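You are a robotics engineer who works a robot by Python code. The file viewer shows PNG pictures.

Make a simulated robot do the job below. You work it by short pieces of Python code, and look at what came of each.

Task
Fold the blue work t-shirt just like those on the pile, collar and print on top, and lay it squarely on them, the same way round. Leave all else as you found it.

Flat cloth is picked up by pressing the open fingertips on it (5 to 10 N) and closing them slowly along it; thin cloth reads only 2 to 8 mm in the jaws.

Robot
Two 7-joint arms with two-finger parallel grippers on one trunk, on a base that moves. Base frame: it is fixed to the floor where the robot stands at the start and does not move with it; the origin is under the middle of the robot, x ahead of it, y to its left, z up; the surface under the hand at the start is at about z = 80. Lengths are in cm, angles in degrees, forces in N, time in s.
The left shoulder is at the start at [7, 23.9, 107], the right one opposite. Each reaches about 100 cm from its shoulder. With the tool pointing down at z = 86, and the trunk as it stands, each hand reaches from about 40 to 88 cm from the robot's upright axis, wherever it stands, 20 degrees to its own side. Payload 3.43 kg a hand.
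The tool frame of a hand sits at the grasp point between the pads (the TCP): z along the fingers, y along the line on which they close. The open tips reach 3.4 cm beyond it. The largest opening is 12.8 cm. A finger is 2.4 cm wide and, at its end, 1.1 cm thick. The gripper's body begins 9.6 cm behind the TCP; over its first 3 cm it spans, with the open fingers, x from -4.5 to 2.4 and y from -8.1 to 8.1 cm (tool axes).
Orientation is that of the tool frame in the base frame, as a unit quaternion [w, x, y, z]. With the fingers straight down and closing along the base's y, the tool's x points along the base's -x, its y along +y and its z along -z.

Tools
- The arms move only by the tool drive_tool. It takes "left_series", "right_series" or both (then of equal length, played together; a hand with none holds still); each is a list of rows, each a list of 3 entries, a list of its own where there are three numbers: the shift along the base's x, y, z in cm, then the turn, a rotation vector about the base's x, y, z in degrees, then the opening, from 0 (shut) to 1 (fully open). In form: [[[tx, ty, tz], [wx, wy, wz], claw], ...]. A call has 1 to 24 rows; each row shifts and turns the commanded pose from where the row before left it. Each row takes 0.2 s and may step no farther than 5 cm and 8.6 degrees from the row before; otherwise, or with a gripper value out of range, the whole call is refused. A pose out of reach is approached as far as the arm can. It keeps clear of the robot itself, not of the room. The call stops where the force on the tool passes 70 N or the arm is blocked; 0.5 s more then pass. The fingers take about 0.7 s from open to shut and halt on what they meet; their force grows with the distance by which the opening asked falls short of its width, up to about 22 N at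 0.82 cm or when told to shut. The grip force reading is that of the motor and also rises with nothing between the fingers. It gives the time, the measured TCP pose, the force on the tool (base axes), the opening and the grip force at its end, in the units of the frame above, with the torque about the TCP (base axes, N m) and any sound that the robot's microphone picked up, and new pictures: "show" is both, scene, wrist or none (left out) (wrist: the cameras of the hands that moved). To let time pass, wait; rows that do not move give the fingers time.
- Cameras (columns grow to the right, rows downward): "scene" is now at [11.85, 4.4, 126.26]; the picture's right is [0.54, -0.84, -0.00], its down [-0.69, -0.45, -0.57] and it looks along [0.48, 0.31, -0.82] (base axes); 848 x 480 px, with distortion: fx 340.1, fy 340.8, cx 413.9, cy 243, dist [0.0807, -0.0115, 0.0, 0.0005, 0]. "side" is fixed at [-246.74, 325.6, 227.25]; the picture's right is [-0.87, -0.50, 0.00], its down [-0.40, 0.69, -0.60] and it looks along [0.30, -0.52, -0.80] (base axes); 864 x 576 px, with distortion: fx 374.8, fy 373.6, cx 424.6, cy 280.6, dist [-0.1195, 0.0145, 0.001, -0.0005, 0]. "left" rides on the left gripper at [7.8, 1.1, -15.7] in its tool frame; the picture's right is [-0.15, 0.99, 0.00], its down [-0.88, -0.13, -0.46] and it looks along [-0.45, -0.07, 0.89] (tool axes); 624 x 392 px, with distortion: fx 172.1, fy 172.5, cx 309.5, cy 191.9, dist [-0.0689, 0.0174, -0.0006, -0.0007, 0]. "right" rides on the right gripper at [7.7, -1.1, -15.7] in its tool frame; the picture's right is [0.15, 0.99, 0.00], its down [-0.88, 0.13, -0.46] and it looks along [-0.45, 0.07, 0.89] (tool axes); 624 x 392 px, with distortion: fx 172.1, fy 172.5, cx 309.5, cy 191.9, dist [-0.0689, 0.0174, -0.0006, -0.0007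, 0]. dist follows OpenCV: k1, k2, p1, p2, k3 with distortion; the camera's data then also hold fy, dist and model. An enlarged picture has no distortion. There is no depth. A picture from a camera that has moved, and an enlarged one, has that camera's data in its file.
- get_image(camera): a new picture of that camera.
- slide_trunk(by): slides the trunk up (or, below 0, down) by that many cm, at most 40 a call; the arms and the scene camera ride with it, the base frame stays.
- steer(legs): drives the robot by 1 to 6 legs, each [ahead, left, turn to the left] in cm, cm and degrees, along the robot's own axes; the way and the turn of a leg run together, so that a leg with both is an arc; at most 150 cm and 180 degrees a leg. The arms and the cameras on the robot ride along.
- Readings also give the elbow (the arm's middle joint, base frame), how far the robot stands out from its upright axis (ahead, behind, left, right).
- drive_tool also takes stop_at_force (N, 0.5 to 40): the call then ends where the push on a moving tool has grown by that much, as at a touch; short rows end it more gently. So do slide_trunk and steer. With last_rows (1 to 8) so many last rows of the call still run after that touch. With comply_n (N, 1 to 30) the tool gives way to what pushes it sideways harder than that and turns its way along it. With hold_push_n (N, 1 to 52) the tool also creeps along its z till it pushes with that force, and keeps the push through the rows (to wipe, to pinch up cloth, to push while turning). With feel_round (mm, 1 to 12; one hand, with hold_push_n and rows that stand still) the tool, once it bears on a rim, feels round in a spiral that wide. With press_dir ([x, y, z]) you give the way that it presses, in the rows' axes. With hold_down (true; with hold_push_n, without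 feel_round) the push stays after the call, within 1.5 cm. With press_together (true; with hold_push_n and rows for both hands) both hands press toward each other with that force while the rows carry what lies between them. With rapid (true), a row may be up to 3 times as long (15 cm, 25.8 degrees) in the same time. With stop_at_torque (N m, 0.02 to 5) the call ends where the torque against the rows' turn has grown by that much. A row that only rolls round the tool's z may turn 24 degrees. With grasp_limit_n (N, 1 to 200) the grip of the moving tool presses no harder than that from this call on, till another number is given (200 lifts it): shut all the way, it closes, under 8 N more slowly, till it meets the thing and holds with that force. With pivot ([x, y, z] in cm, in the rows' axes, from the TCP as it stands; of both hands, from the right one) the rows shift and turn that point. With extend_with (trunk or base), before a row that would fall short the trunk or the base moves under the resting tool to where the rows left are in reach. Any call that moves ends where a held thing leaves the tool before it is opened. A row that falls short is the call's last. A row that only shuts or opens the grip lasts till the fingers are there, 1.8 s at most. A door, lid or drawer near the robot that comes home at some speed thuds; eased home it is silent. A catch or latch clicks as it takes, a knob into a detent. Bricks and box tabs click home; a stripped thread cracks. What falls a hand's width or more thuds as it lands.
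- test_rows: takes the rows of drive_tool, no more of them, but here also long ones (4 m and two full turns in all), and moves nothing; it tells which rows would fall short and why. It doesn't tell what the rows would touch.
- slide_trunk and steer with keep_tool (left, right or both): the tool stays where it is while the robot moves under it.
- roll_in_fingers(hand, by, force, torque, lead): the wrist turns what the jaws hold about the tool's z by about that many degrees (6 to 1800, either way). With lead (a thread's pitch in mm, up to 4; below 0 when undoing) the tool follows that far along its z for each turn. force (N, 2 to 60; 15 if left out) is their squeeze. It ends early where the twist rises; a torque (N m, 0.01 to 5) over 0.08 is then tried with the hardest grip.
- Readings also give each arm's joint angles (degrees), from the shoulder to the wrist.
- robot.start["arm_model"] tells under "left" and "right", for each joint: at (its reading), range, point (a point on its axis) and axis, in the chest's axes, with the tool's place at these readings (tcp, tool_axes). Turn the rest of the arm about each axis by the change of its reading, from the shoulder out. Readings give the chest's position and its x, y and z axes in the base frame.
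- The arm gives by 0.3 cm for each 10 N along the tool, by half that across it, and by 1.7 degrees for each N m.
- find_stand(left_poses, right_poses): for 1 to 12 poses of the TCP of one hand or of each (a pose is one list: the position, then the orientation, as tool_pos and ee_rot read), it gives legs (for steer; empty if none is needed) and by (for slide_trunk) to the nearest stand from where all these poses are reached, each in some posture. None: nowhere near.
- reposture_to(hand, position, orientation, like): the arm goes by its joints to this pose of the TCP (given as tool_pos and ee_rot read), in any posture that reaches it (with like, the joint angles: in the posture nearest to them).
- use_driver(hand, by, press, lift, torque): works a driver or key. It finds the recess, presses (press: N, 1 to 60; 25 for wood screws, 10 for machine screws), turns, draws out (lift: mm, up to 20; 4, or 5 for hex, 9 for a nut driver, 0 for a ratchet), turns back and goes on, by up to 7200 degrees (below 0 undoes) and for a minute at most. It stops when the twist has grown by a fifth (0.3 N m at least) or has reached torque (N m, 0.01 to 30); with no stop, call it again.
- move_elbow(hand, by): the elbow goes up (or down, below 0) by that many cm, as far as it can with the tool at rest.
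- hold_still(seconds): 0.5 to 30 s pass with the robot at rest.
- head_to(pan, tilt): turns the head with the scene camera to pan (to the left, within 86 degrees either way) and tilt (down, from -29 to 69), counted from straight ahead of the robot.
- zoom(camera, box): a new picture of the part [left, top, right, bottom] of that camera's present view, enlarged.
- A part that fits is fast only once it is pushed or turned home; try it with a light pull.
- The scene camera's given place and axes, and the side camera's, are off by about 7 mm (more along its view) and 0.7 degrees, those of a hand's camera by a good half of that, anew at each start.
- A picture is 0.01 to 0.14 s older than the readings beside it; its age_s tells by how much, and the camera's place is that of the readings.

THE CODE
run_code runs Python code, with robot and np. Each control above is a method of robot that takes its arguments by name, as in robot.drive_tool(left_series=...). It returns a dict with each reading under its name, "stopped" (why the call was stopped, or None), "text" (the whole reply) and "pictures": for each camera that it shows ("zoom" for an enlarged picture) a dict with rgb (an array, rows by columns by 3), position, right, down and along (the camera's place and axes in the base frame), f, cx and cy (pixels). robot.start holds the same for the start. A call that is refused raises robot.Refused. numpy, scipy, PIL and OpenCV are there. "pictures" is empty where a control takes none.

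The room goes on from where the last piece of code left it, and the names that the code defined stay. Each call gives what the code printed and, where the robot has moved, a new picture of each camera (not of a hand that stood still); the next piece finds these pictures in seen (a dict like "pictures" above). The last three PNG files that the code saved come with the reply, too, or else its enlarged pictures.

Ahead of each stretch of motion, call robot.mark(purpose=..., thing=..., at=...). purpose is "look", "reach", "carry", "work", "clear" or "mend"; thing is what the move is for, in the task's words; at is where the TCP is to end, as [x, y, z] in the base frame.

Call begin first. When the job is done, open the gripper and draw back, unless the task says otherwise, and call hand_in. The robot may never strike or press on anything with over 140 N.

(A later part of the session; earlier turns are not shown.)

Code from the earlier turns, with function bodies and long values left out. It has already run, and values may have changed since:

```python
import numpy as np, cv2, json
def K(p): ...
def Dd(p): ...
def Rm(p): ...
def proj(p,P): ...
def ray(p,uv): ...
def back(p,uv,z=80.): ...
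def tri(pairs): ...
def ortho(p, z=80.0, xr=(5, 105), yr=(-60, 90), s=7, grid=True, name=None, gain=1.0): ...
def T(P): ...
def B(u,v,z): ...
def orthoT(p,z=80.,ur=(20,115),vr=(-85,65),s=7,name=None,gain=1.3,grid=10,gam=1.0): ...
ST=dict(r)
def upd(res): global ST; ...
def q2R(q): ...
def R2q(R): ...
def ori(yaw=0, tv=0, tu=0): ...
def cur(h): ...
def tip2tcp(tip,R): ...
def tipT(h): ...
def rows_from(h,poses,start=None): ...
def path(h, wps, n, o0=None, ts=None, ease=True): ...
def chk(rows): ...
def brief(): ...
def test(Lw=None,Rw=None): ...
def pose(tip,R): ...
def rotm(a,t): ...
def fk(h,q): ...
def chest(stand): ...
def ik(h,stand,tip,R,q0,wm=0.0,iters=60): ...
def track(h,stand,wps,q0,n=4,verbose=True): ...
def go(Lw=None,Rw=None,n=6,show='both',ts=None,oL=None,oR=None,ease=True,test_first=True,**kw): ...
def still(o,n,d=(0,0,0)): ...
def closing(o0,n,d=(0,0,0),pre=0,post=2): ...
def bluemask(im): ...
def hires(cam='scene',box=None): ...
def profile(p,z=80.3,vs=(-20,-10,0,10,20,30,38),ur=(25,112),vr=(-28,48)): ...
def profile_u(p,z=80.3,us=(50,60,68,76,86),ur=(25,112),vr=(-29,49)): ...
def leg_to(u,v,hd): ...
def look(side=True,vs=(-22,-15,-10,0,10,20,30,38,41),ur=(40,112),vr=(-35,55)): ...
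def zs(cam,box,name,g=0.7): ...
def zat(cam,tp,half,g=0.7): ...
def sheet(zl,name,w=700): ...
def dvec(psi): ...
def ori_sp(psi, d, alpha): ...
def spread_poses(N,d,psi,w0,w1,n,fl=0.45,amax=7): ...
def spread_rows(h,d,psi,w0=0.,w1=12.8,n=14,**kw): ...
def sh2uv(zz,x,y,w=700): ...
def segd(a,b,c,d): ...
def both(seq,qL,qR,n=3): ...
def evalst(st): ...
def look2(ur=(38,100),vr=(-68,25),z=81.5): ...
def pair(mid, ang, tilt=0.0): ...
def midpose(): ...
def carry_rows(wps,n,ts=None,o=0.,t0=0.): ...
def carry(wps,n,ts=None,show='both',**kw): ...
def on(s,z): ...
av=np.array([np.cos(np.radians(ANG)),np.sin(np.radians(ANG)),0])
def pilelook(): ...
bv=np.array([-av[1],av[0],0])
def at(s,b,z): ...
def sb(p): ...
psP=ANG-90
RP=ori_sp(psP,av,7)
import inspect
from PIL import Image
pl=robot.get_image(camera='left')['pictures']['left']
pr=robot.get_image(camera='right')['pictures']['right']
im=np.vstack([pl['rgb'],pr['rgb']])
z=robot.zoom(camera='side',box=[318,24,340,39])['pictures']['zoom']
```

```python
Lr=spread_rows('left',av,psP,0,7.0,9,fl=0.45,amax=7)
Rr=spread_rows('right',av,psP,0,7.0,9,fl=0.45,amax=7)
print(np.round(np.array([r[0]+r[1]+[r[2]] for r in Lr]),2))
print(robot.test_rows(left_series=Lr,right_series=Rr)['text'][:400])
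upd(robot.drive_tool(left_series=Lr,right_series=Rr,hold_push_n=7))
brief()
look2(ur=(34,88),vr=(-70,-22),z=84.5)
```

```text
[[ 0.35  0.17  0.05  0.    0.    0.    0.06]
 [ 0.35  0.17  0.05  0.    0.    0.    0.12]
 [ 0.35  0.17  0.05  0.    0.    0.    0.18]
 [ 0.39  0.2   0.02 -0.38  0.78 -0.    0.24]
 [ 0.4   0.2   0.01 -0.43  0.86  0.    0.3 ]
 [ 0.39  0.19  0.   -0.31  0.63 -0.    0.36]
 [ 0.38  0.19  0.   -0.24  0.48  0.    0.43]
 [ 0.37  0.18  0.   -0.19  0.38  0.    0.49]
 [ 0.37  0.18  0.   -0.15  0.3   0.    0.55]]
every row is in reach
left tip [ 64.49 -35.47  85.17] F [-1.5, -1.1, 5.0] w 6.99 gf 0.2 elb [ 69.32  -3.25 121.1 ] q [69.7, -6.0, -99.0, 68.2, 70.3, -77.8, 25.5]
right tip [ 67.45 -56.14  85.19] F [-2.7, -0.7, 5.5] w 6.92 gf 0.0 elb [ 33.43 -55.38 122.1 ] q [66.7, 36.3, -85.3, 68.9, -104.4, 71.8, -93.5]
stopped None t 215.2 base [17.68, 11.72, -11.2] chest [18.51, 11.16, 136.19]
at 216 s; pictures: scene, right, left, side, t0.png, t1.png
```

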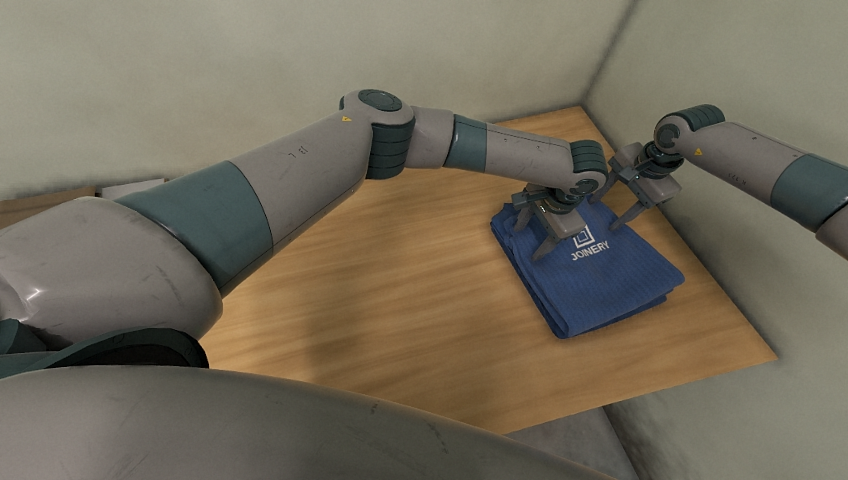

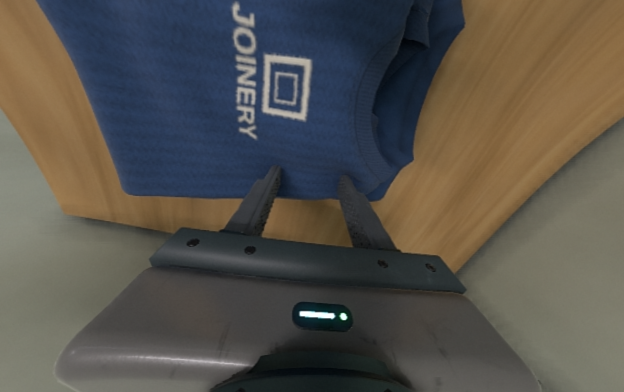

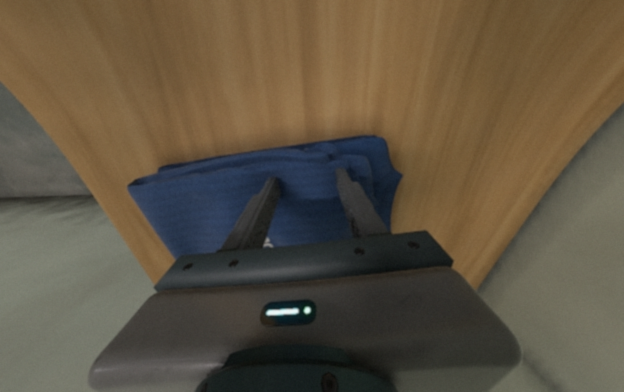

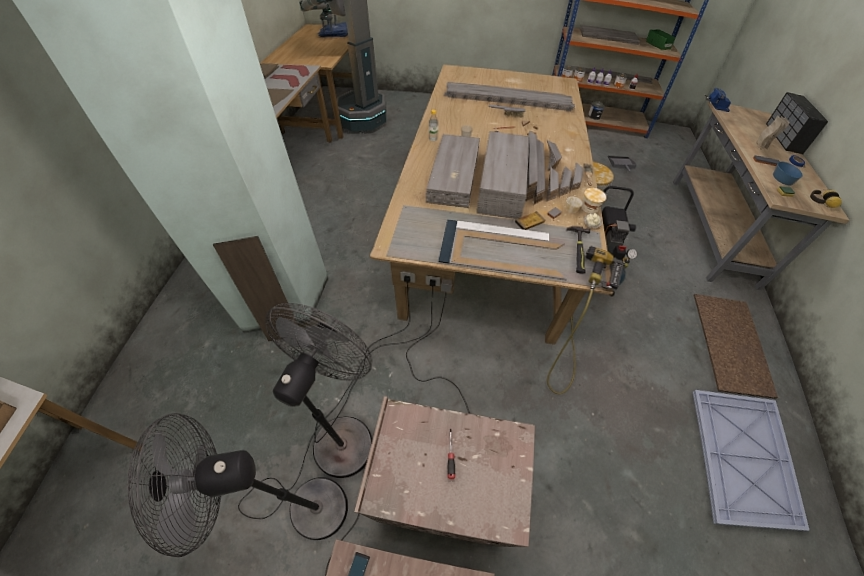

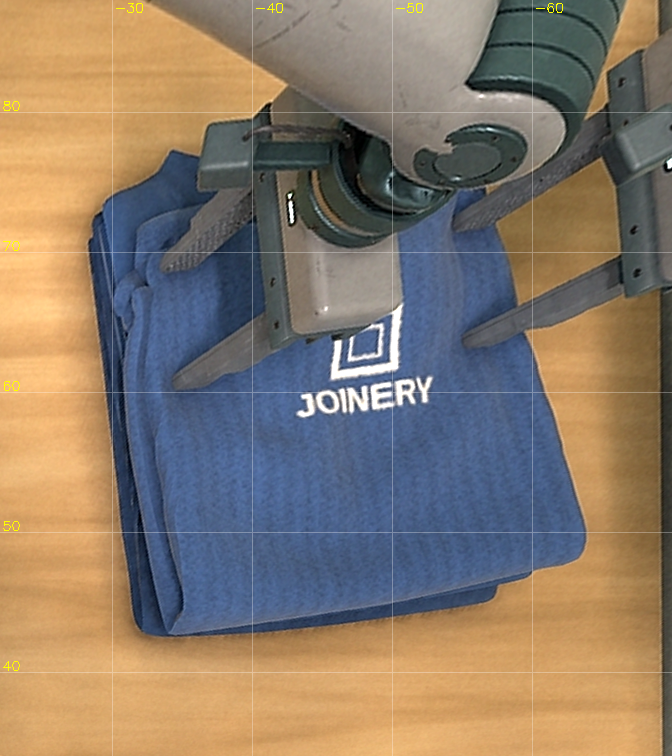

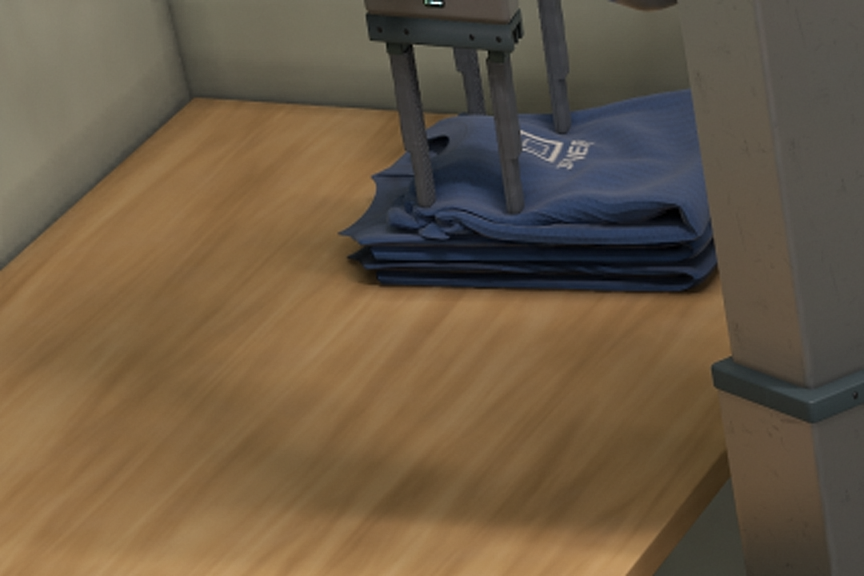

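```python
Lr=spread_rows('left',av,psP,7.0,12.8,9,fl=0.4,amax=7)
Rr=spread_rows('right',av,psP,7.0,12.8,9,fl=0.4,amax=7)
print(np.round(np.array([r[0]+r[1]+[r[2]] for r in Lr]),2))
print(robot.test_rows(left_series=Lr,right_series=Rr)['text'][:400])
upd(robot.drive_tool(left_series=Lr+still(12.8,1),right_series=Rr+still(12.8,1),hold_push_n=7))
brief()
look2(ur=(34,88),vr=(-70,-22),z=84.5)
```

```text
[[ 0.3   0.15  0.   -0.09  0.19  0.    0.6 ]
 [ 0.3   0.15  0.   -0.08  0.16 -0.    0.65]
 [ 0.3   0.15  0.   -0.07  0.14 -0.    0.7 ]
 [ 0.3   0.15  0.   -0.06  0.12 -0.    0.75]
 [ 0.3   0.15  0.   -0.05  0.11  0.    0.8 ]
 [ 0.29  0.15  0.   -0.05  0.1  -0.    0.85]
 [ 0.29  0.15  0.   -0.04  0.09  0.    0.9 ]
 [ 0.29  0.15  0.   -0.04  0.08 -0.    0.95]
 [ 0.29  0.15  0.   -0.04  0.07  0.    1.  ]]
every row is in reach
left tip [ 67.33 -35.06  84.95] F [-1.7, -0.7, 4.9] w 12.8 gf 0.1 elb [ 70.08  -2.23 120.9 ] q [69.5, -4.1, -97.4, 65.2, 71.9, -76.5, 20.0]
right tip [ 70.19 -55.74  84.9 ] F [-3.6, -1.3, 6.2] w 12.8 gf 0.1 elb [ 37.13 -53.14 121.9 ] q [67.8, 30.6, -85.6, 60.4, -103.5, 73.5, -96.3]
stopped None t 220.0 base [17.67, 11.72, -11.2] chest [18.51, 11.2, 136.19]
at 221 s; pictures: scene, right, left, side, t0.png, t1.png
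```

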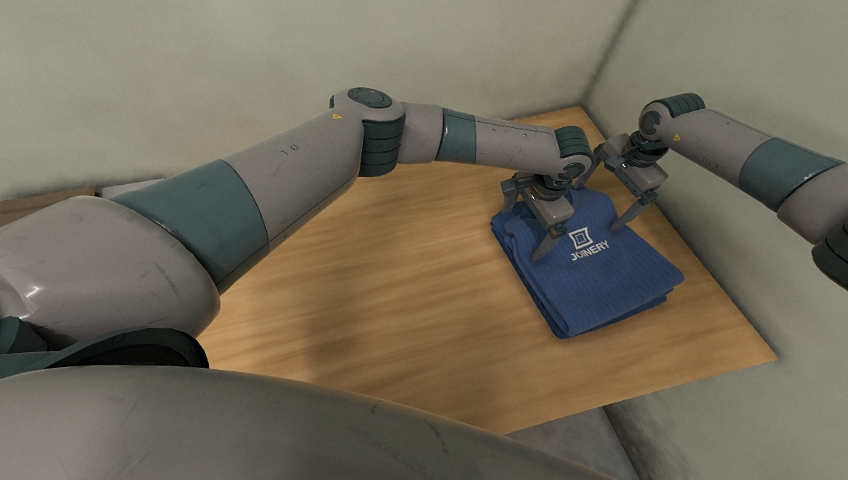

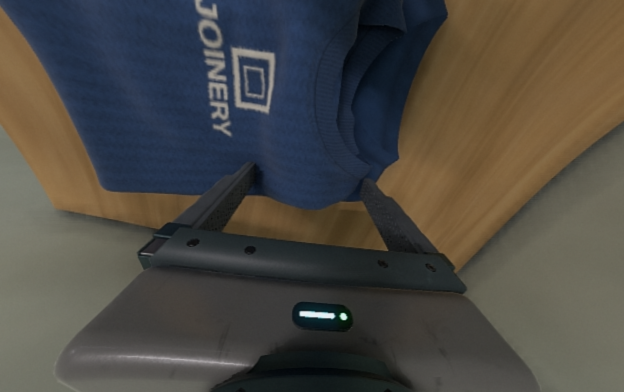

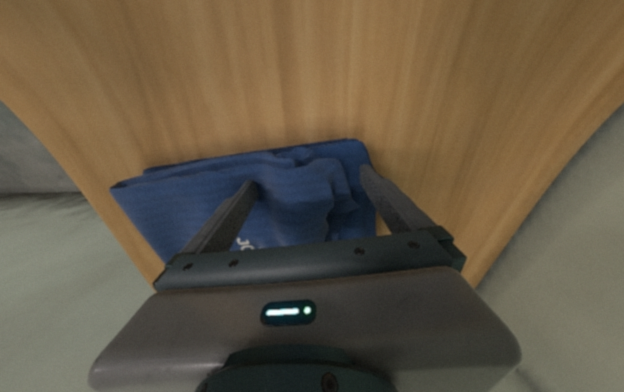

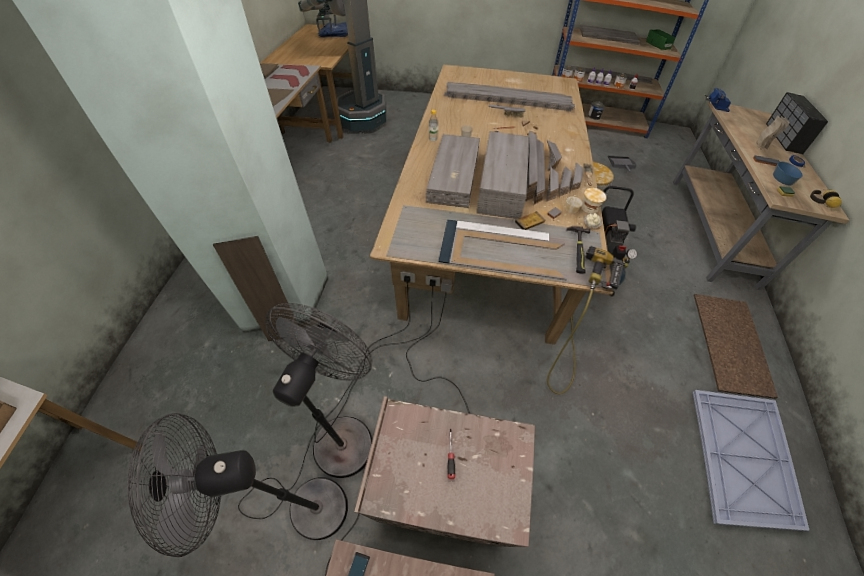

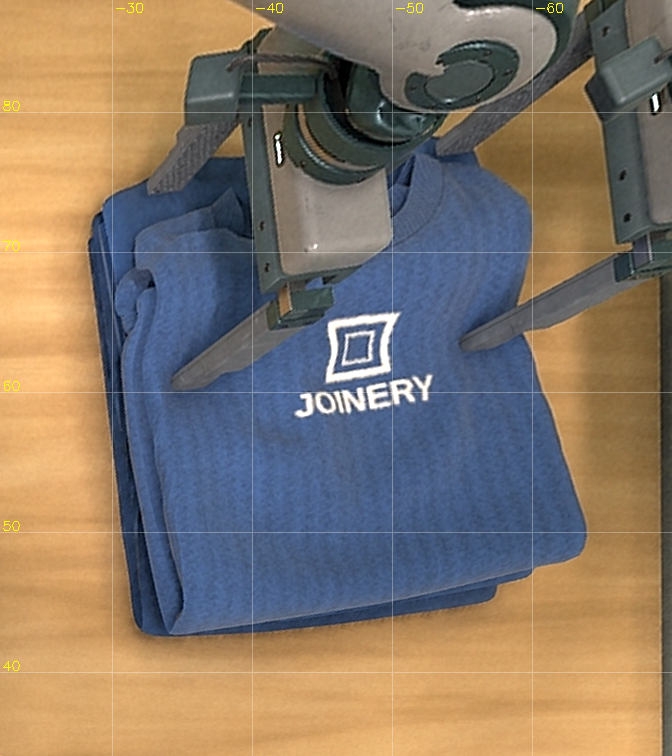

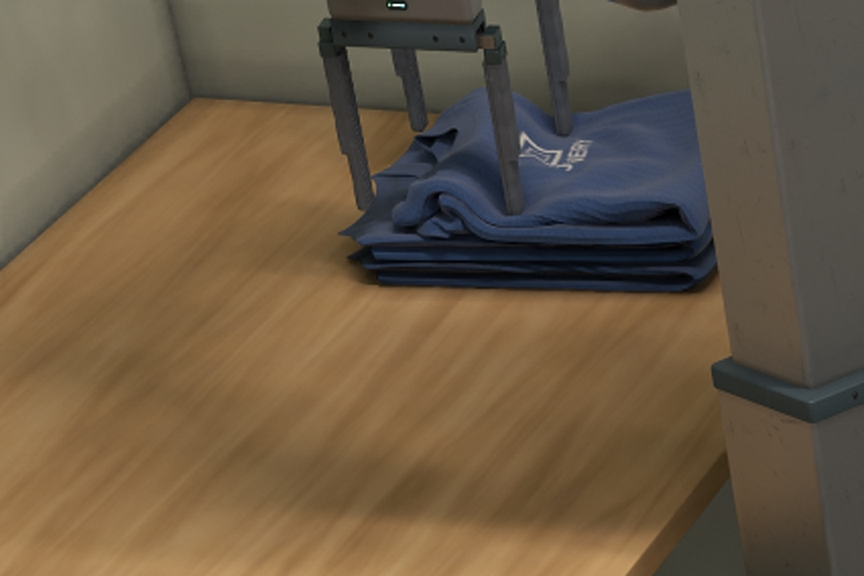

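```python
z=robot.zoom(camera='side',box=[326,28,338,36])['pictures']['zoom']
Image.fromarray(z['rgb']).save('s.png')
a=zat('scene',at(25,11,85),34); b=zat('right',at(27,-3,85),70); c=zat('left',at(25,9,85),55)
print(type(a))
sheet([a,b,c],'q.png')
```

```text
<class 'dict'>
at 221 s; pictures: s.png, q.png
```

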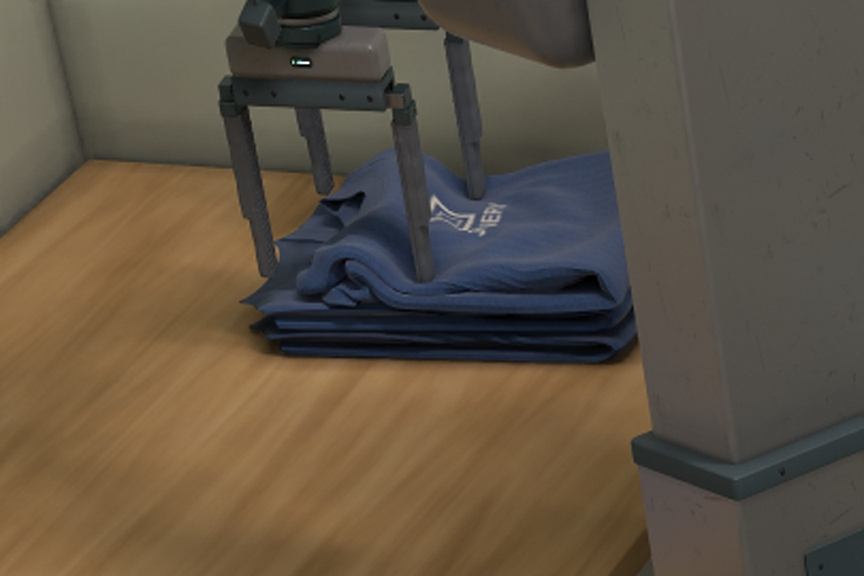

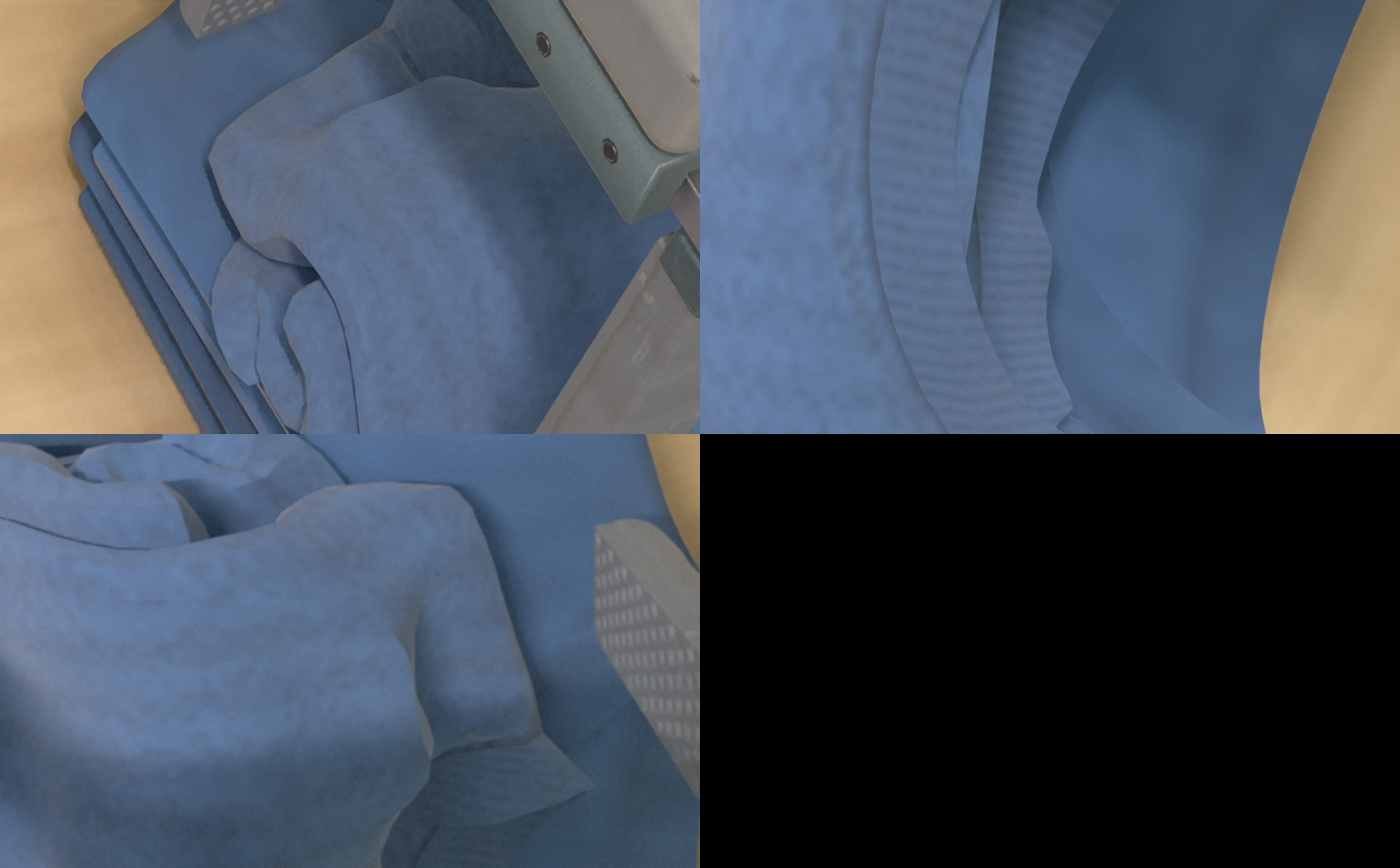

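```python
acc=[]
for i in range(4):
    z=robot.zoom(camera='side',box=[324,26,340,37])['pictures']['zoom']
    acc.append(z['rgb'].astype(float))
m=np.mean(acc,0)
pts={k:proj(z,B(*at(s,13.5,zz))) for k,(s,zz) in {'a':(17.5,84.9),'b':(25,84),'c':(31.3,83.5),'d':(0,83.5),'e':(25,87)}.items()}
print(pts)
cx,cy=[int(v) for v in np.ravel(pts['b'])[:2]]
crop=m[cy-80:cy+50,cx-110:cx+110]
crop=np.clip((crop/255)**0.7*255*1.5-40,0,255).astype(np.uint8)
Image.fromarray(crop).resize((1320,780),Image.BICUBIC).save('s.png')
a=zat('right',at(26,-8,86),110); b=zat('right',at(26,4,86),110); c=zat('left',at(24,9,85),85); d=zat('scene',at(25,-9,86),34)
sheet([a,b,c,d],'q.png')
```

```text
{'a': array([[409.45956481, 304.7694821 ]]), 'b': array([[327.15054571, 314.77554   ]]), 'c': array([[257.63499204, 319.74017721]]), 'd': array([[610.38414941, 328.15364042]]), 'e': array([[319.23413901, 274.56095333]])}
at 221 s; pictures: s.png, q.png
```

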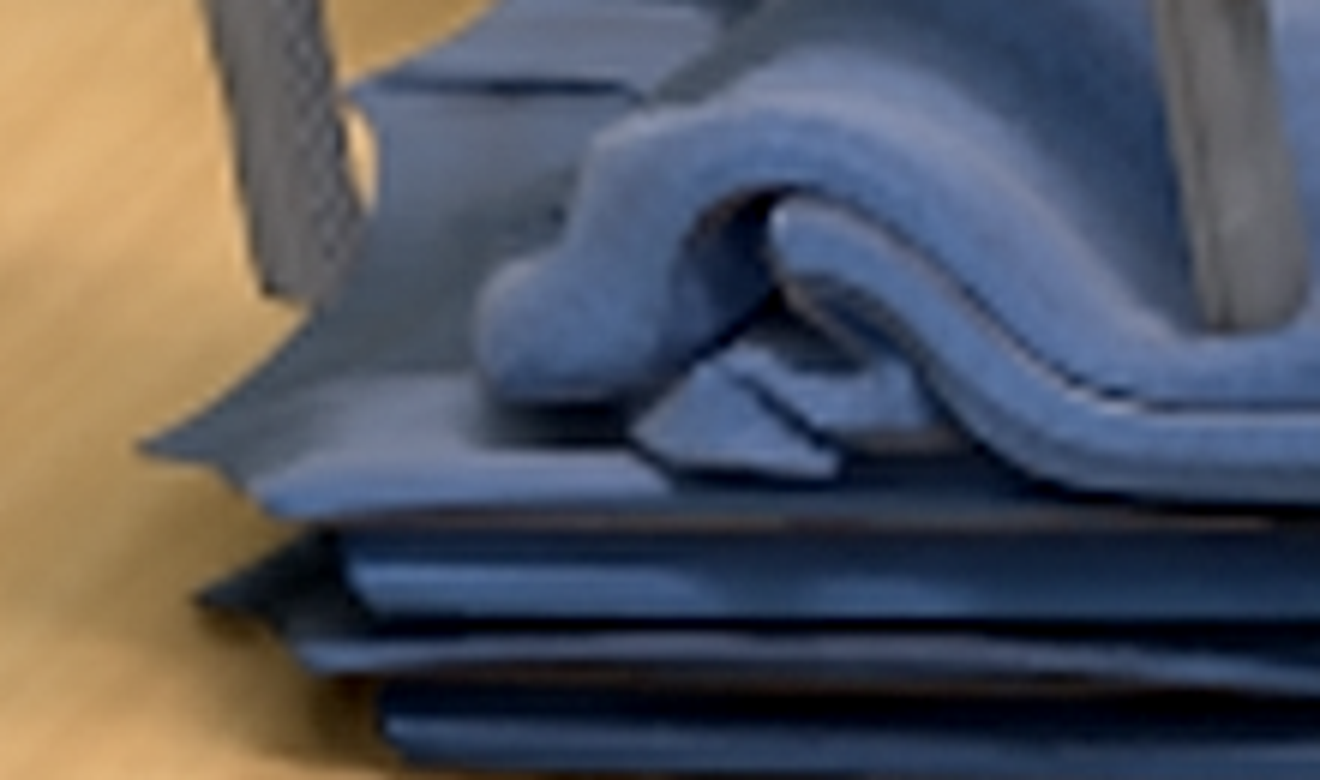

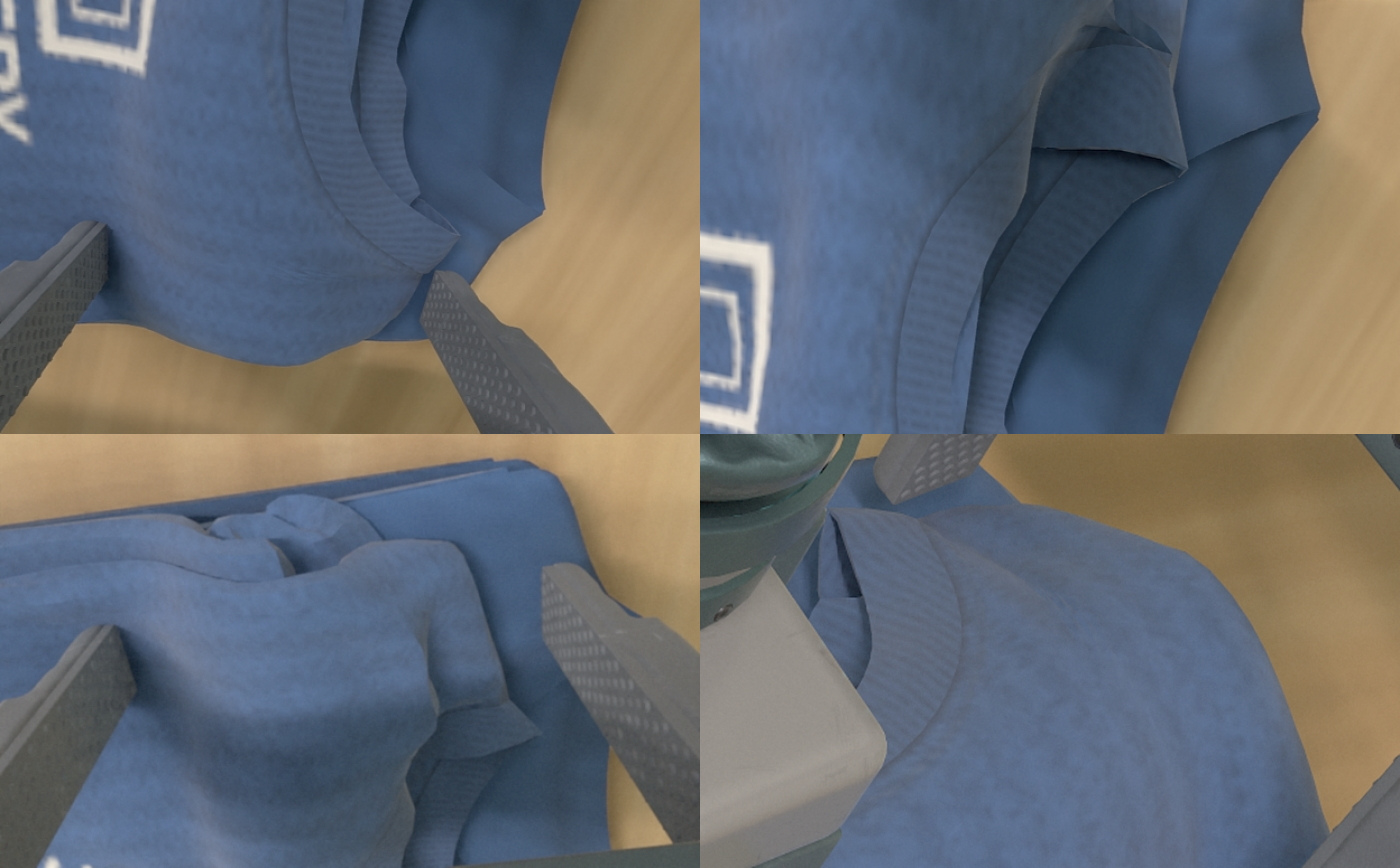

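```python
print(type(RP), cur('left'), tipT('left'))
print(ST.keys() if hasattr(ST,'keys') else type(ST))
import dis
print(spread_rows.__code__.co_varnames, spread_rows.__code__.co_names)
print(av,bv)
r=robot.hold_still(seconds=0.5)
print(r['text'])
print([k for k in r.keys()])
```

```text
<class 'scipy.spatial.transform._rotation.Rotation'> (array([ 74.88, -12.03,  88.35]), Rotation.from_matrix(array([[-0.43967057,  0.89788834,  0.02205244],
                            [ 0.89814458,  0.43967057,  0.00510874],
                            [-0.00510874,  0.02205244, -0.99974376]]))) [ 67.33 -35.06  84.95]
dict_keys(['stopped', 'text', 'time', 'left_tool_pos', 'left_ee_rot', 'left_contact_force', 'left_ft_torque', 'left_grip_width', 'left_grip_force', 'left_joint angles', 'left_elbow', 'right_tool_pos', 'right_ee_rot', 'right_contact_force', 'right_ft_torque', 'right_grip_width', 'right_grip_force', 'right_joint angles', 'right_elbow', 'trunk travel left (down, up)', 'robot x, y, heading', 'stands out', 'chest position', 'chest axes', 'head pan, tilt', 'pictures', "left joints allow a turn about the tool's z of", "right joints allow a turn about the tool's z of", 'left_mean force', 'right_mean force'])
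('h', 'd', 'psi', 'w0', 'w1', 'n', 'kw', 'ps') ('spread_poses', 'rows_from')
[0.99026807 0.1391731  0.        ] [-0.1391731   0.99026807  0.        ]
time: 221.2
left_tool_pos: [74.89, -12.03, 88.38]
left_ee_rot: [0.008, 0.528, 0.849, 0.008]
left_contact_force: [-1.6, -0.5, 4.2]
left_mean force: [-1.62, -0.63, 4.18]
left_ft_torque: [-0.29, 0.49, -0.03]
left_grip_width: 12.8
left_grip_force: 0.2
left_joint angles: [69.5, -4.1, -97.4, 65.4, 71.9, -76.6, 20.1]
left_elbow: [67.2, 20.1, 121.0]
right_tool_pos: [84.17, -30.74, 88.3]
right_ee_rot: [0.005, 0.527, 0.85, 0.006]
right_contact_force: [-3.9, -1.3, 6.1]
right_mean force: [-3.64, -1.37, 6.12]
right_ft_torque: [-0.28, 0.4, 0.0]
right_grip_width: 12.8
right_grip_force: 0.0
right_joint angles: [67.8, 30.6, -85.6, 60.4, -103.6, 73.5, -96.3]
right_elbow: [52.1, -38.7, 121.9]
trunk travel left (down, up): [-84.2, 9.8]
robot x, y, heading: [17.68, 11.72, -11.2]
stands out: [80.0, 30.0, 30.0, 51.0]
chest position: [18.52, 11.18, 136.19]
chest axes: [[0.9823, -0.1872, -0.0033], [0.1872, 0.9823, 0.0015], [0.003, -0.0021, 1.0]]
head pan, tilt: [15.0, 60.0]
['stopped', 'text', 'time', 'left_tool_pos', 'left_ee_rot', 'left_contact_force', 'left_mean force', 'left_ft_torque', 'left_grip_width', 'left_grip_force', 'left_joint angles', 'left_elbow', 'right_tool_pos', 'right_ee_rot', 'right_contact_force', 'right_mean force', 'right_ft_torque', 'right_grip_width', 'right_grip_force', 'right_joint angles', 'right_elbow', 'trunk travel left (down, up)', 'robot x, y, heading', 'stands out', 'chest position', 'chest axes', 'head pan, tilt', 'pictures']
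at 221 s; pictures: scene, side
```

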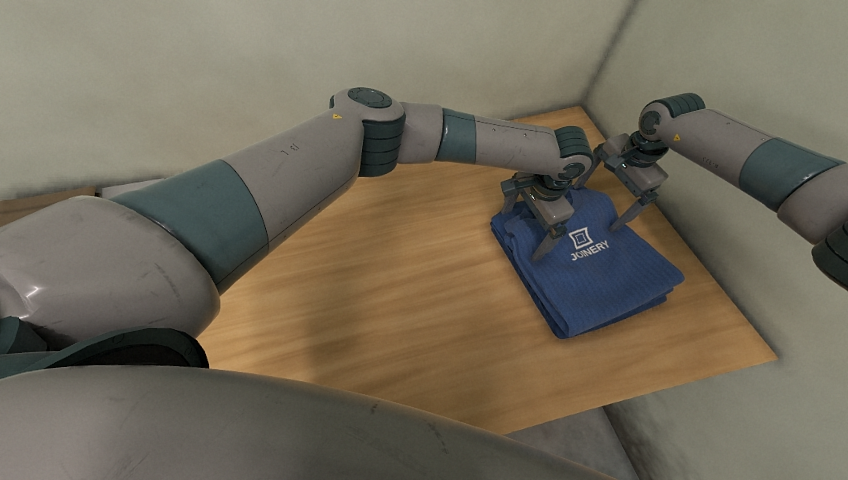

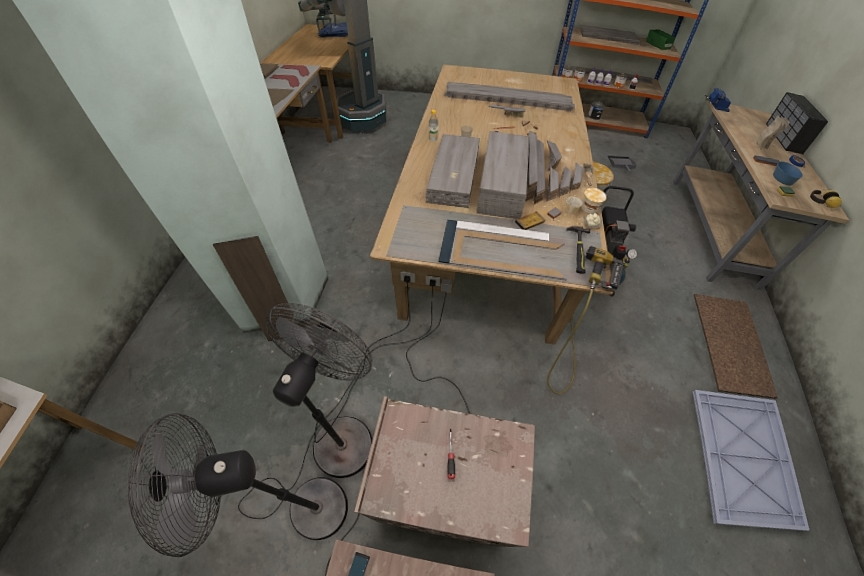

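```python
from scipy.spatial.transform import Rotation as Rot
aB=np.array([np.cos(np.radians(26.4)),np.sin(np.radians(26.4)),0]); bB=np.array([-aB[1],aB[0],0])
def seq_rows(w0,a0,seq):
    # rear finger tip stays; seq of (w, alpha): alpha>0 lifts the front finger
    def pose(w,a):
        R=ori_sp(psP,av,a); M=R.as_matrix(); y=M[:,1]*np.sign(M[:,1]@aB)
        return (w/2+0.55)*y-3.4*M[:,2],R
    p,R=pose(w0,a0); rows=[]
    for w,a in seq:
        q,S=pose(w,a)
        rows.append([[float(x) for x in q-p],[float(x) for x in np.degrees((S*R.inv()).as_rotvec())],float(w/12.8)])
        p,R=q,S
    return rows
def tilt(h):
    M=cur(h)[1].as_matrix(); y=M[:,1]*np.sign(M[:,1]@aB); return np.degrees(np.arcsin(y[2]))
def load():
    for h in ('left','right'):
        F=np.array(ST[h+'_contact_force']); t=np.array(ST[h+'_ft_torque'])
        print(h,'tilt %.2f'%tilt(h),'Fa %.1f Fz %.1f tb %.2f'%(F@aB,F[2],t@bB),'sb',np.round(sb(tipT(h)),2),'z %.2f'%tipT(h)[2],'w',ST[h+'_grip_width'])
def sidecrop(name='s.png'):
    acc=[robot.zoom(camera='side',box=[324,26,340,37])['pictures']['zoom']['rgb'].astype(float) for i in range(3)]
    m=np.mean(acc,0); crop=m[195:375,217:517]
    crop=np.clip((crop/255)**0.7*255*1.5-40,0,255).astype(np.uint8)
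    Image.fromarray(crop).resize((1200,720),Image.BICUBIC).save(name)
load()
M=ori_sp(psP,av,5).as_matrix(); print((M[:,1]*np.sign(M[:,1]@aB)))
ws=np.linspace(12.8,4.3,12)[1:]
fls=np.interp(ws,[4.3,5.5,7,8.5,10,11.5,12.8],[0.3,0.45,0.65,0.85,1.0,0.9,0.43])
seq=[(w,float(np.degrees(np.arcsin(f/(w+1.1))))) for w,f in zip(ws,fls)]
a_now=np.degrees(np.arctan(0.4/12.8))
rows=seq_rows(12.8,a_now,seq)
print(np.round(np.array([r[0]+r[1]+[r[2]] for r in rows]),2))
print(robot.test_rows(left_series=rows,right_series=rows)['text'][:300])
```

```text
left tilt 1.26 Fa -1.8 Fz 4.9 tb 0.59 sb [23.79 10.23 84.95] z 84.95 w 12.8
right tilt 0.98 Fa -3.8 Fz 6.2 tb 0.53 sb [ 23.74 -10.65  84.9 ] z 84.90 w 12.8
[0.89230331 0.44294321 0.08715574]
[[-0.42 -0.21  0.13  0.58 -1.17 -0.    0.94]
 [-0.41 -0.21  0.1   0.51 -1.04 -0.    0.88]
 [-0.38 -0.19  0.02  0.24 -0.48  0.    0.82]
 [-0.37 -0.18 -0.    0.16 -0.32  0.    0.76]
 [-0.34 -0.17 -0.04 -0.02  0.04 -0.    0.7 ]
 [-0.34 -0.17 -0.04 -0.05  0.11 -0.    0.64]
 [-0.33 -0.16 -0.05 -0.11  0.22  0.    0.58]
 [-0.33 -0.16 -0.05 -0.13  0.26 -0.    0.52]
 [-0.32 -0.16 -0.05 -0.16  0.32  0.    0.46]
 [-0.32 -0.16 -0.05 -0.18  0.37 -0.    0.4 ]
 [-0.32 -0.16 -0.05 -0.22  0.45  0.    0.34]]
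every row is in reach
at 221 s; pictures: scene, side
```

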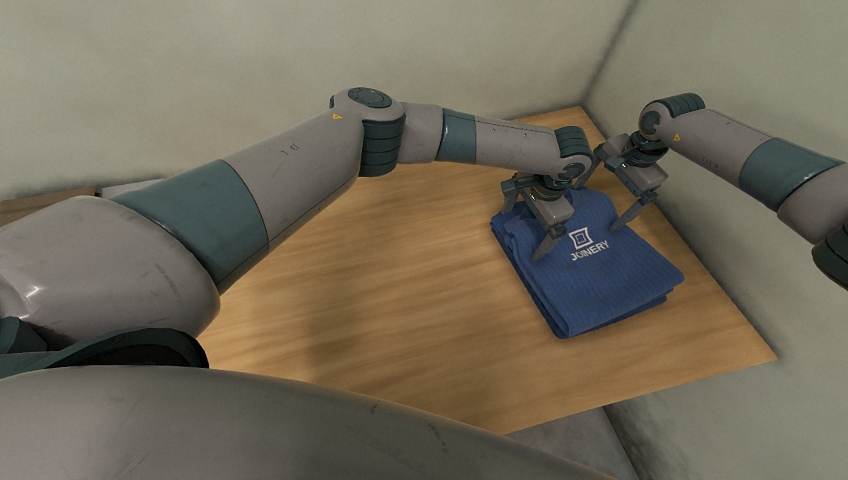

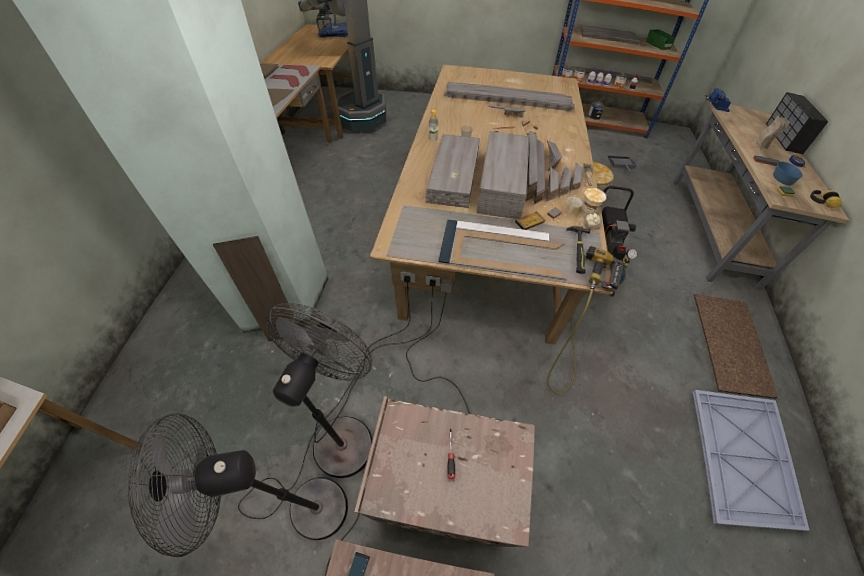

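```python
robot.mark(purpose='mend',thing='blue work t-shirt: ridge at the collar end stood up and drawn out',at=list(B(*at(19.6,10.3,88.3))))
upd(robot.drive_tool(left_series=rows,right_series=rows,hold_push_n=6))
W_now,a_now=seq[-1]
load()
sidecrop()
a=zat('right',at(24,-8,86),110); b=zat('right',at(26,4,86),110); c=zat('left',at(24,9,85),85); d=zat('scene',at(24,10,86),34)
sheet([a,b,c,d],'q.png')
```

```text
left tilt 3.66 Fa 4.6 Fz 6.8 tb 0.10 sb [20.11 10.24 84.97] z 84.97 w 4.18
right tilt 3.63 Fa 3.8 Fz 6.6 tb -0.05 sb [ 20.1  -10.53  85.04] z 85.04 w 4.18
at 225 s; pictures: scene, right, left, side, s.png, q.png
```

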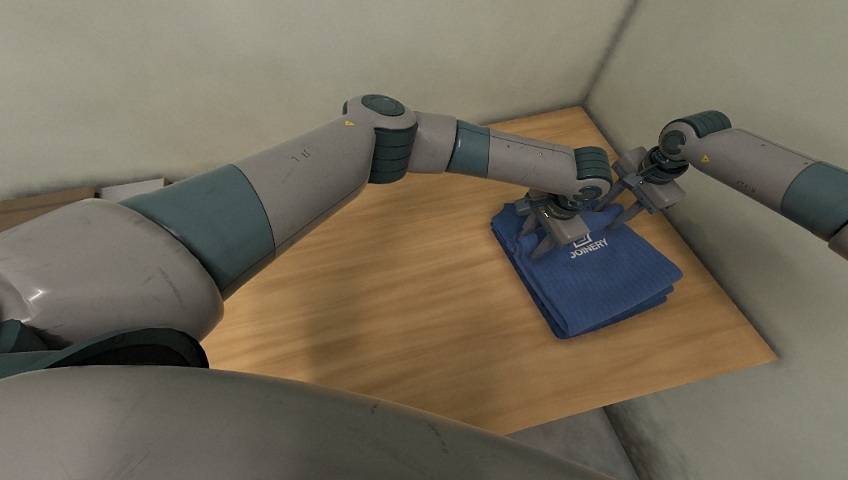

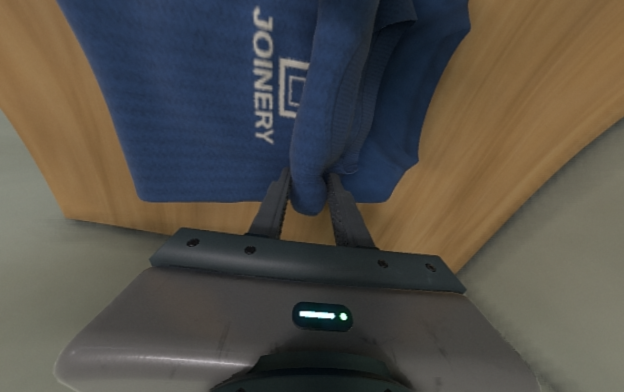

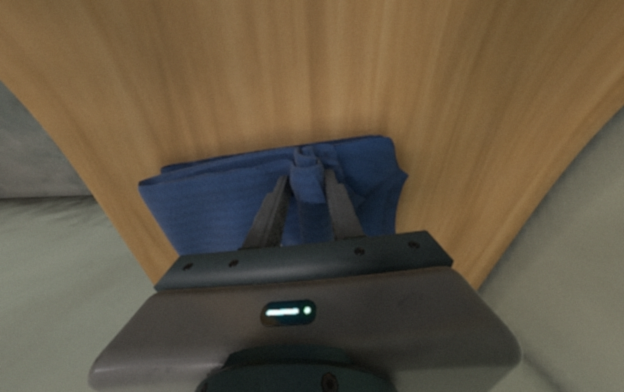

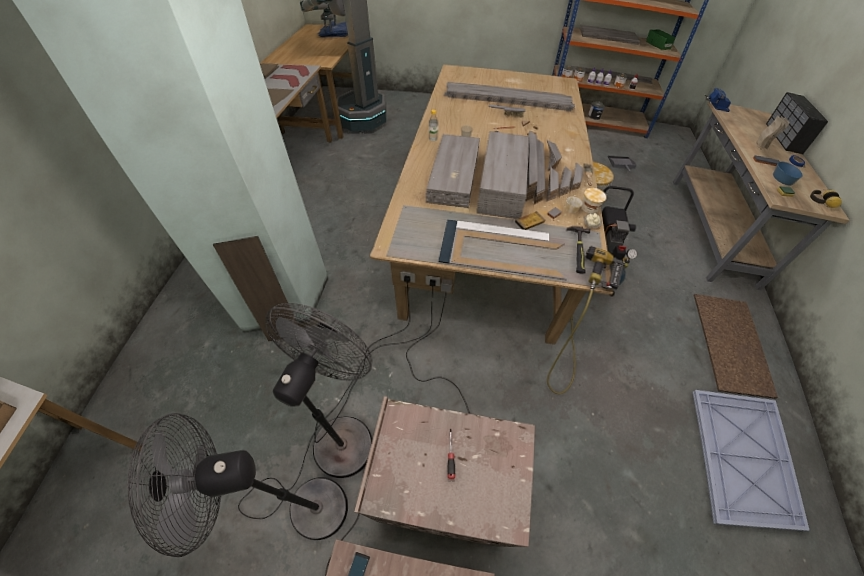

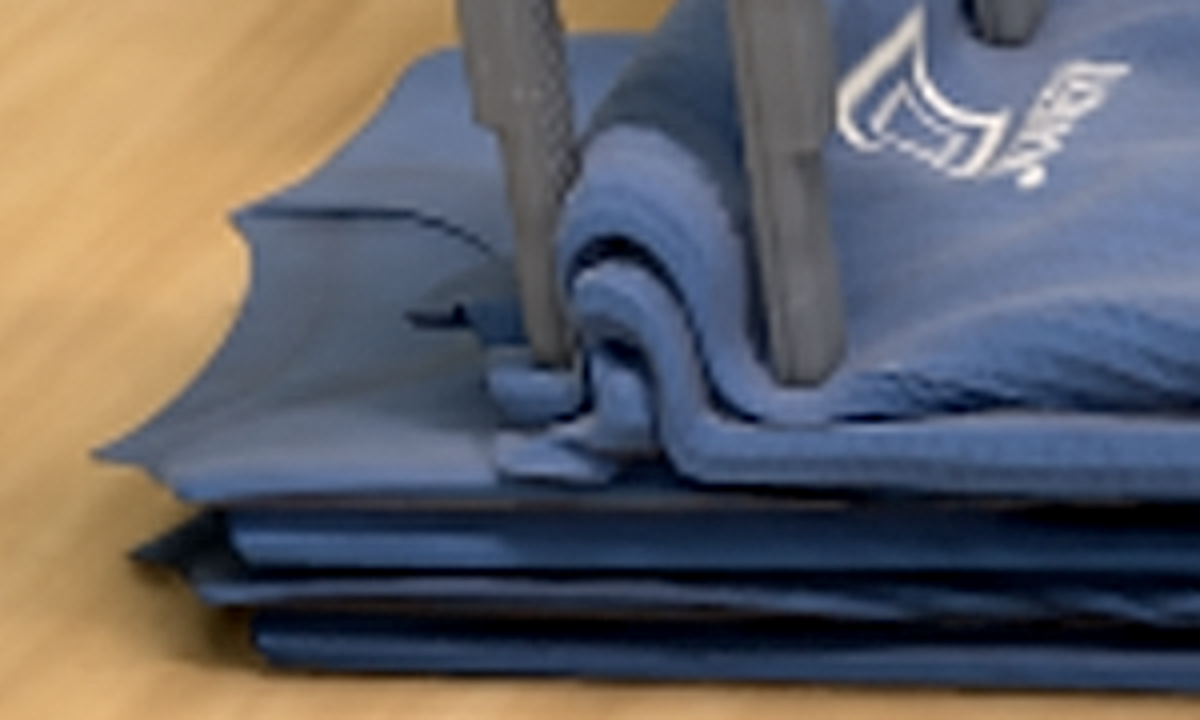

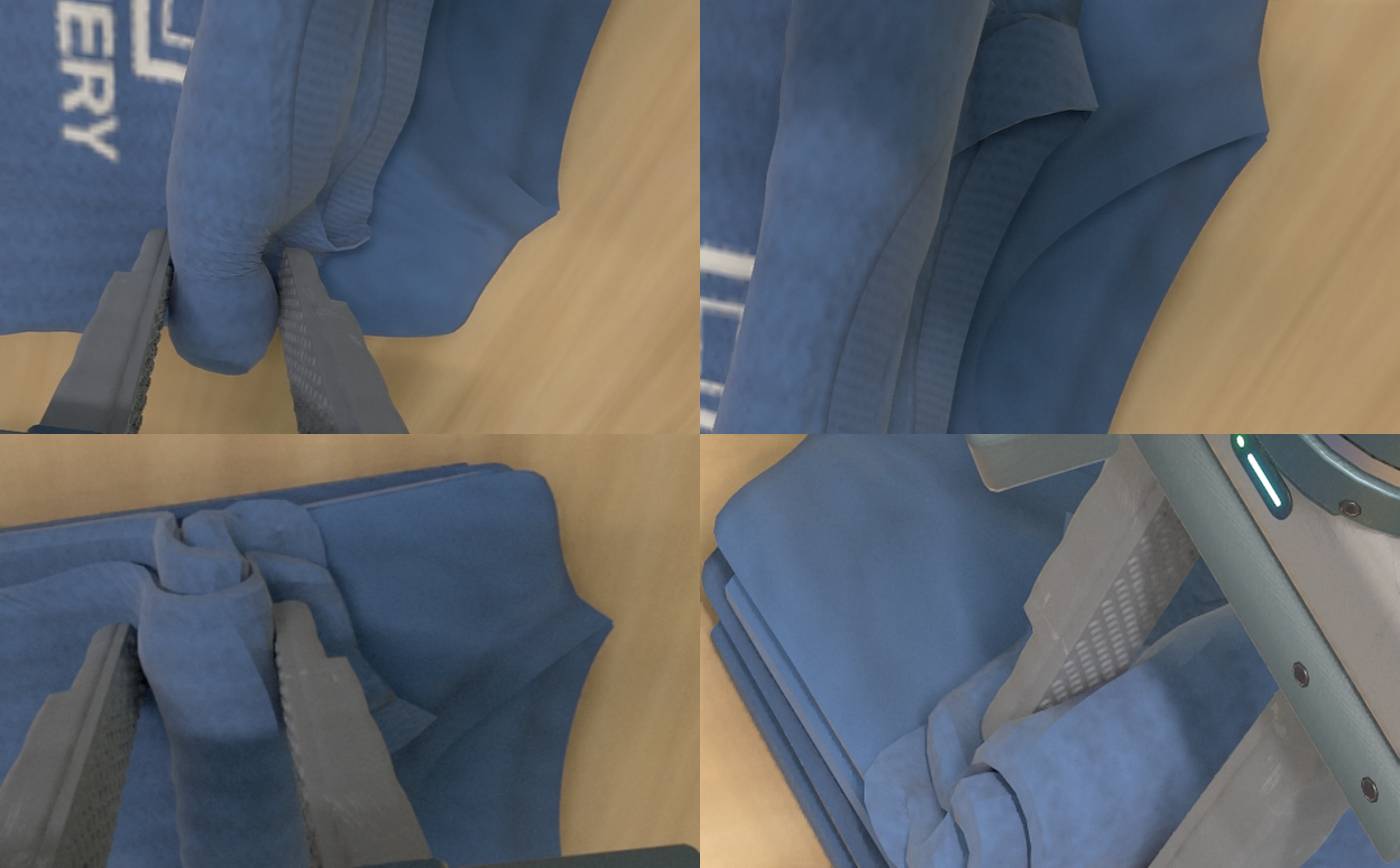

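```python
seq=[(4.3,a) for a in np.linspace(a_now,-1.5,4)[1:]]
rows=seq_rows(W_now,a_now,seq)
upd(robot.drive_tool(left_series=rows+still(4.3,3),right_series=rows+still(4.3,3),hold_push_n=11))
W_now,a_now=seq[-1]
load()
sidecrop()
a=zat('right',at(23,-10,85),50); c=zat('left',at(23,10,85),50)
sheet([a,c],'q.png')
```

```text
left tilt -0.79 Fa 3.9 Fz 10.7 tb 0.01 sb [20.   10.25 84.76] z 84.76 w 4.22
right tilt -0.69 Fa 2.3 Fz 11.2 tb -0.19 sb [ 20.07 -10.55  84.9 ] z 84.90 w 4.22
at 226 s; pictures: scene, right, left, side, s.png, q.png
```

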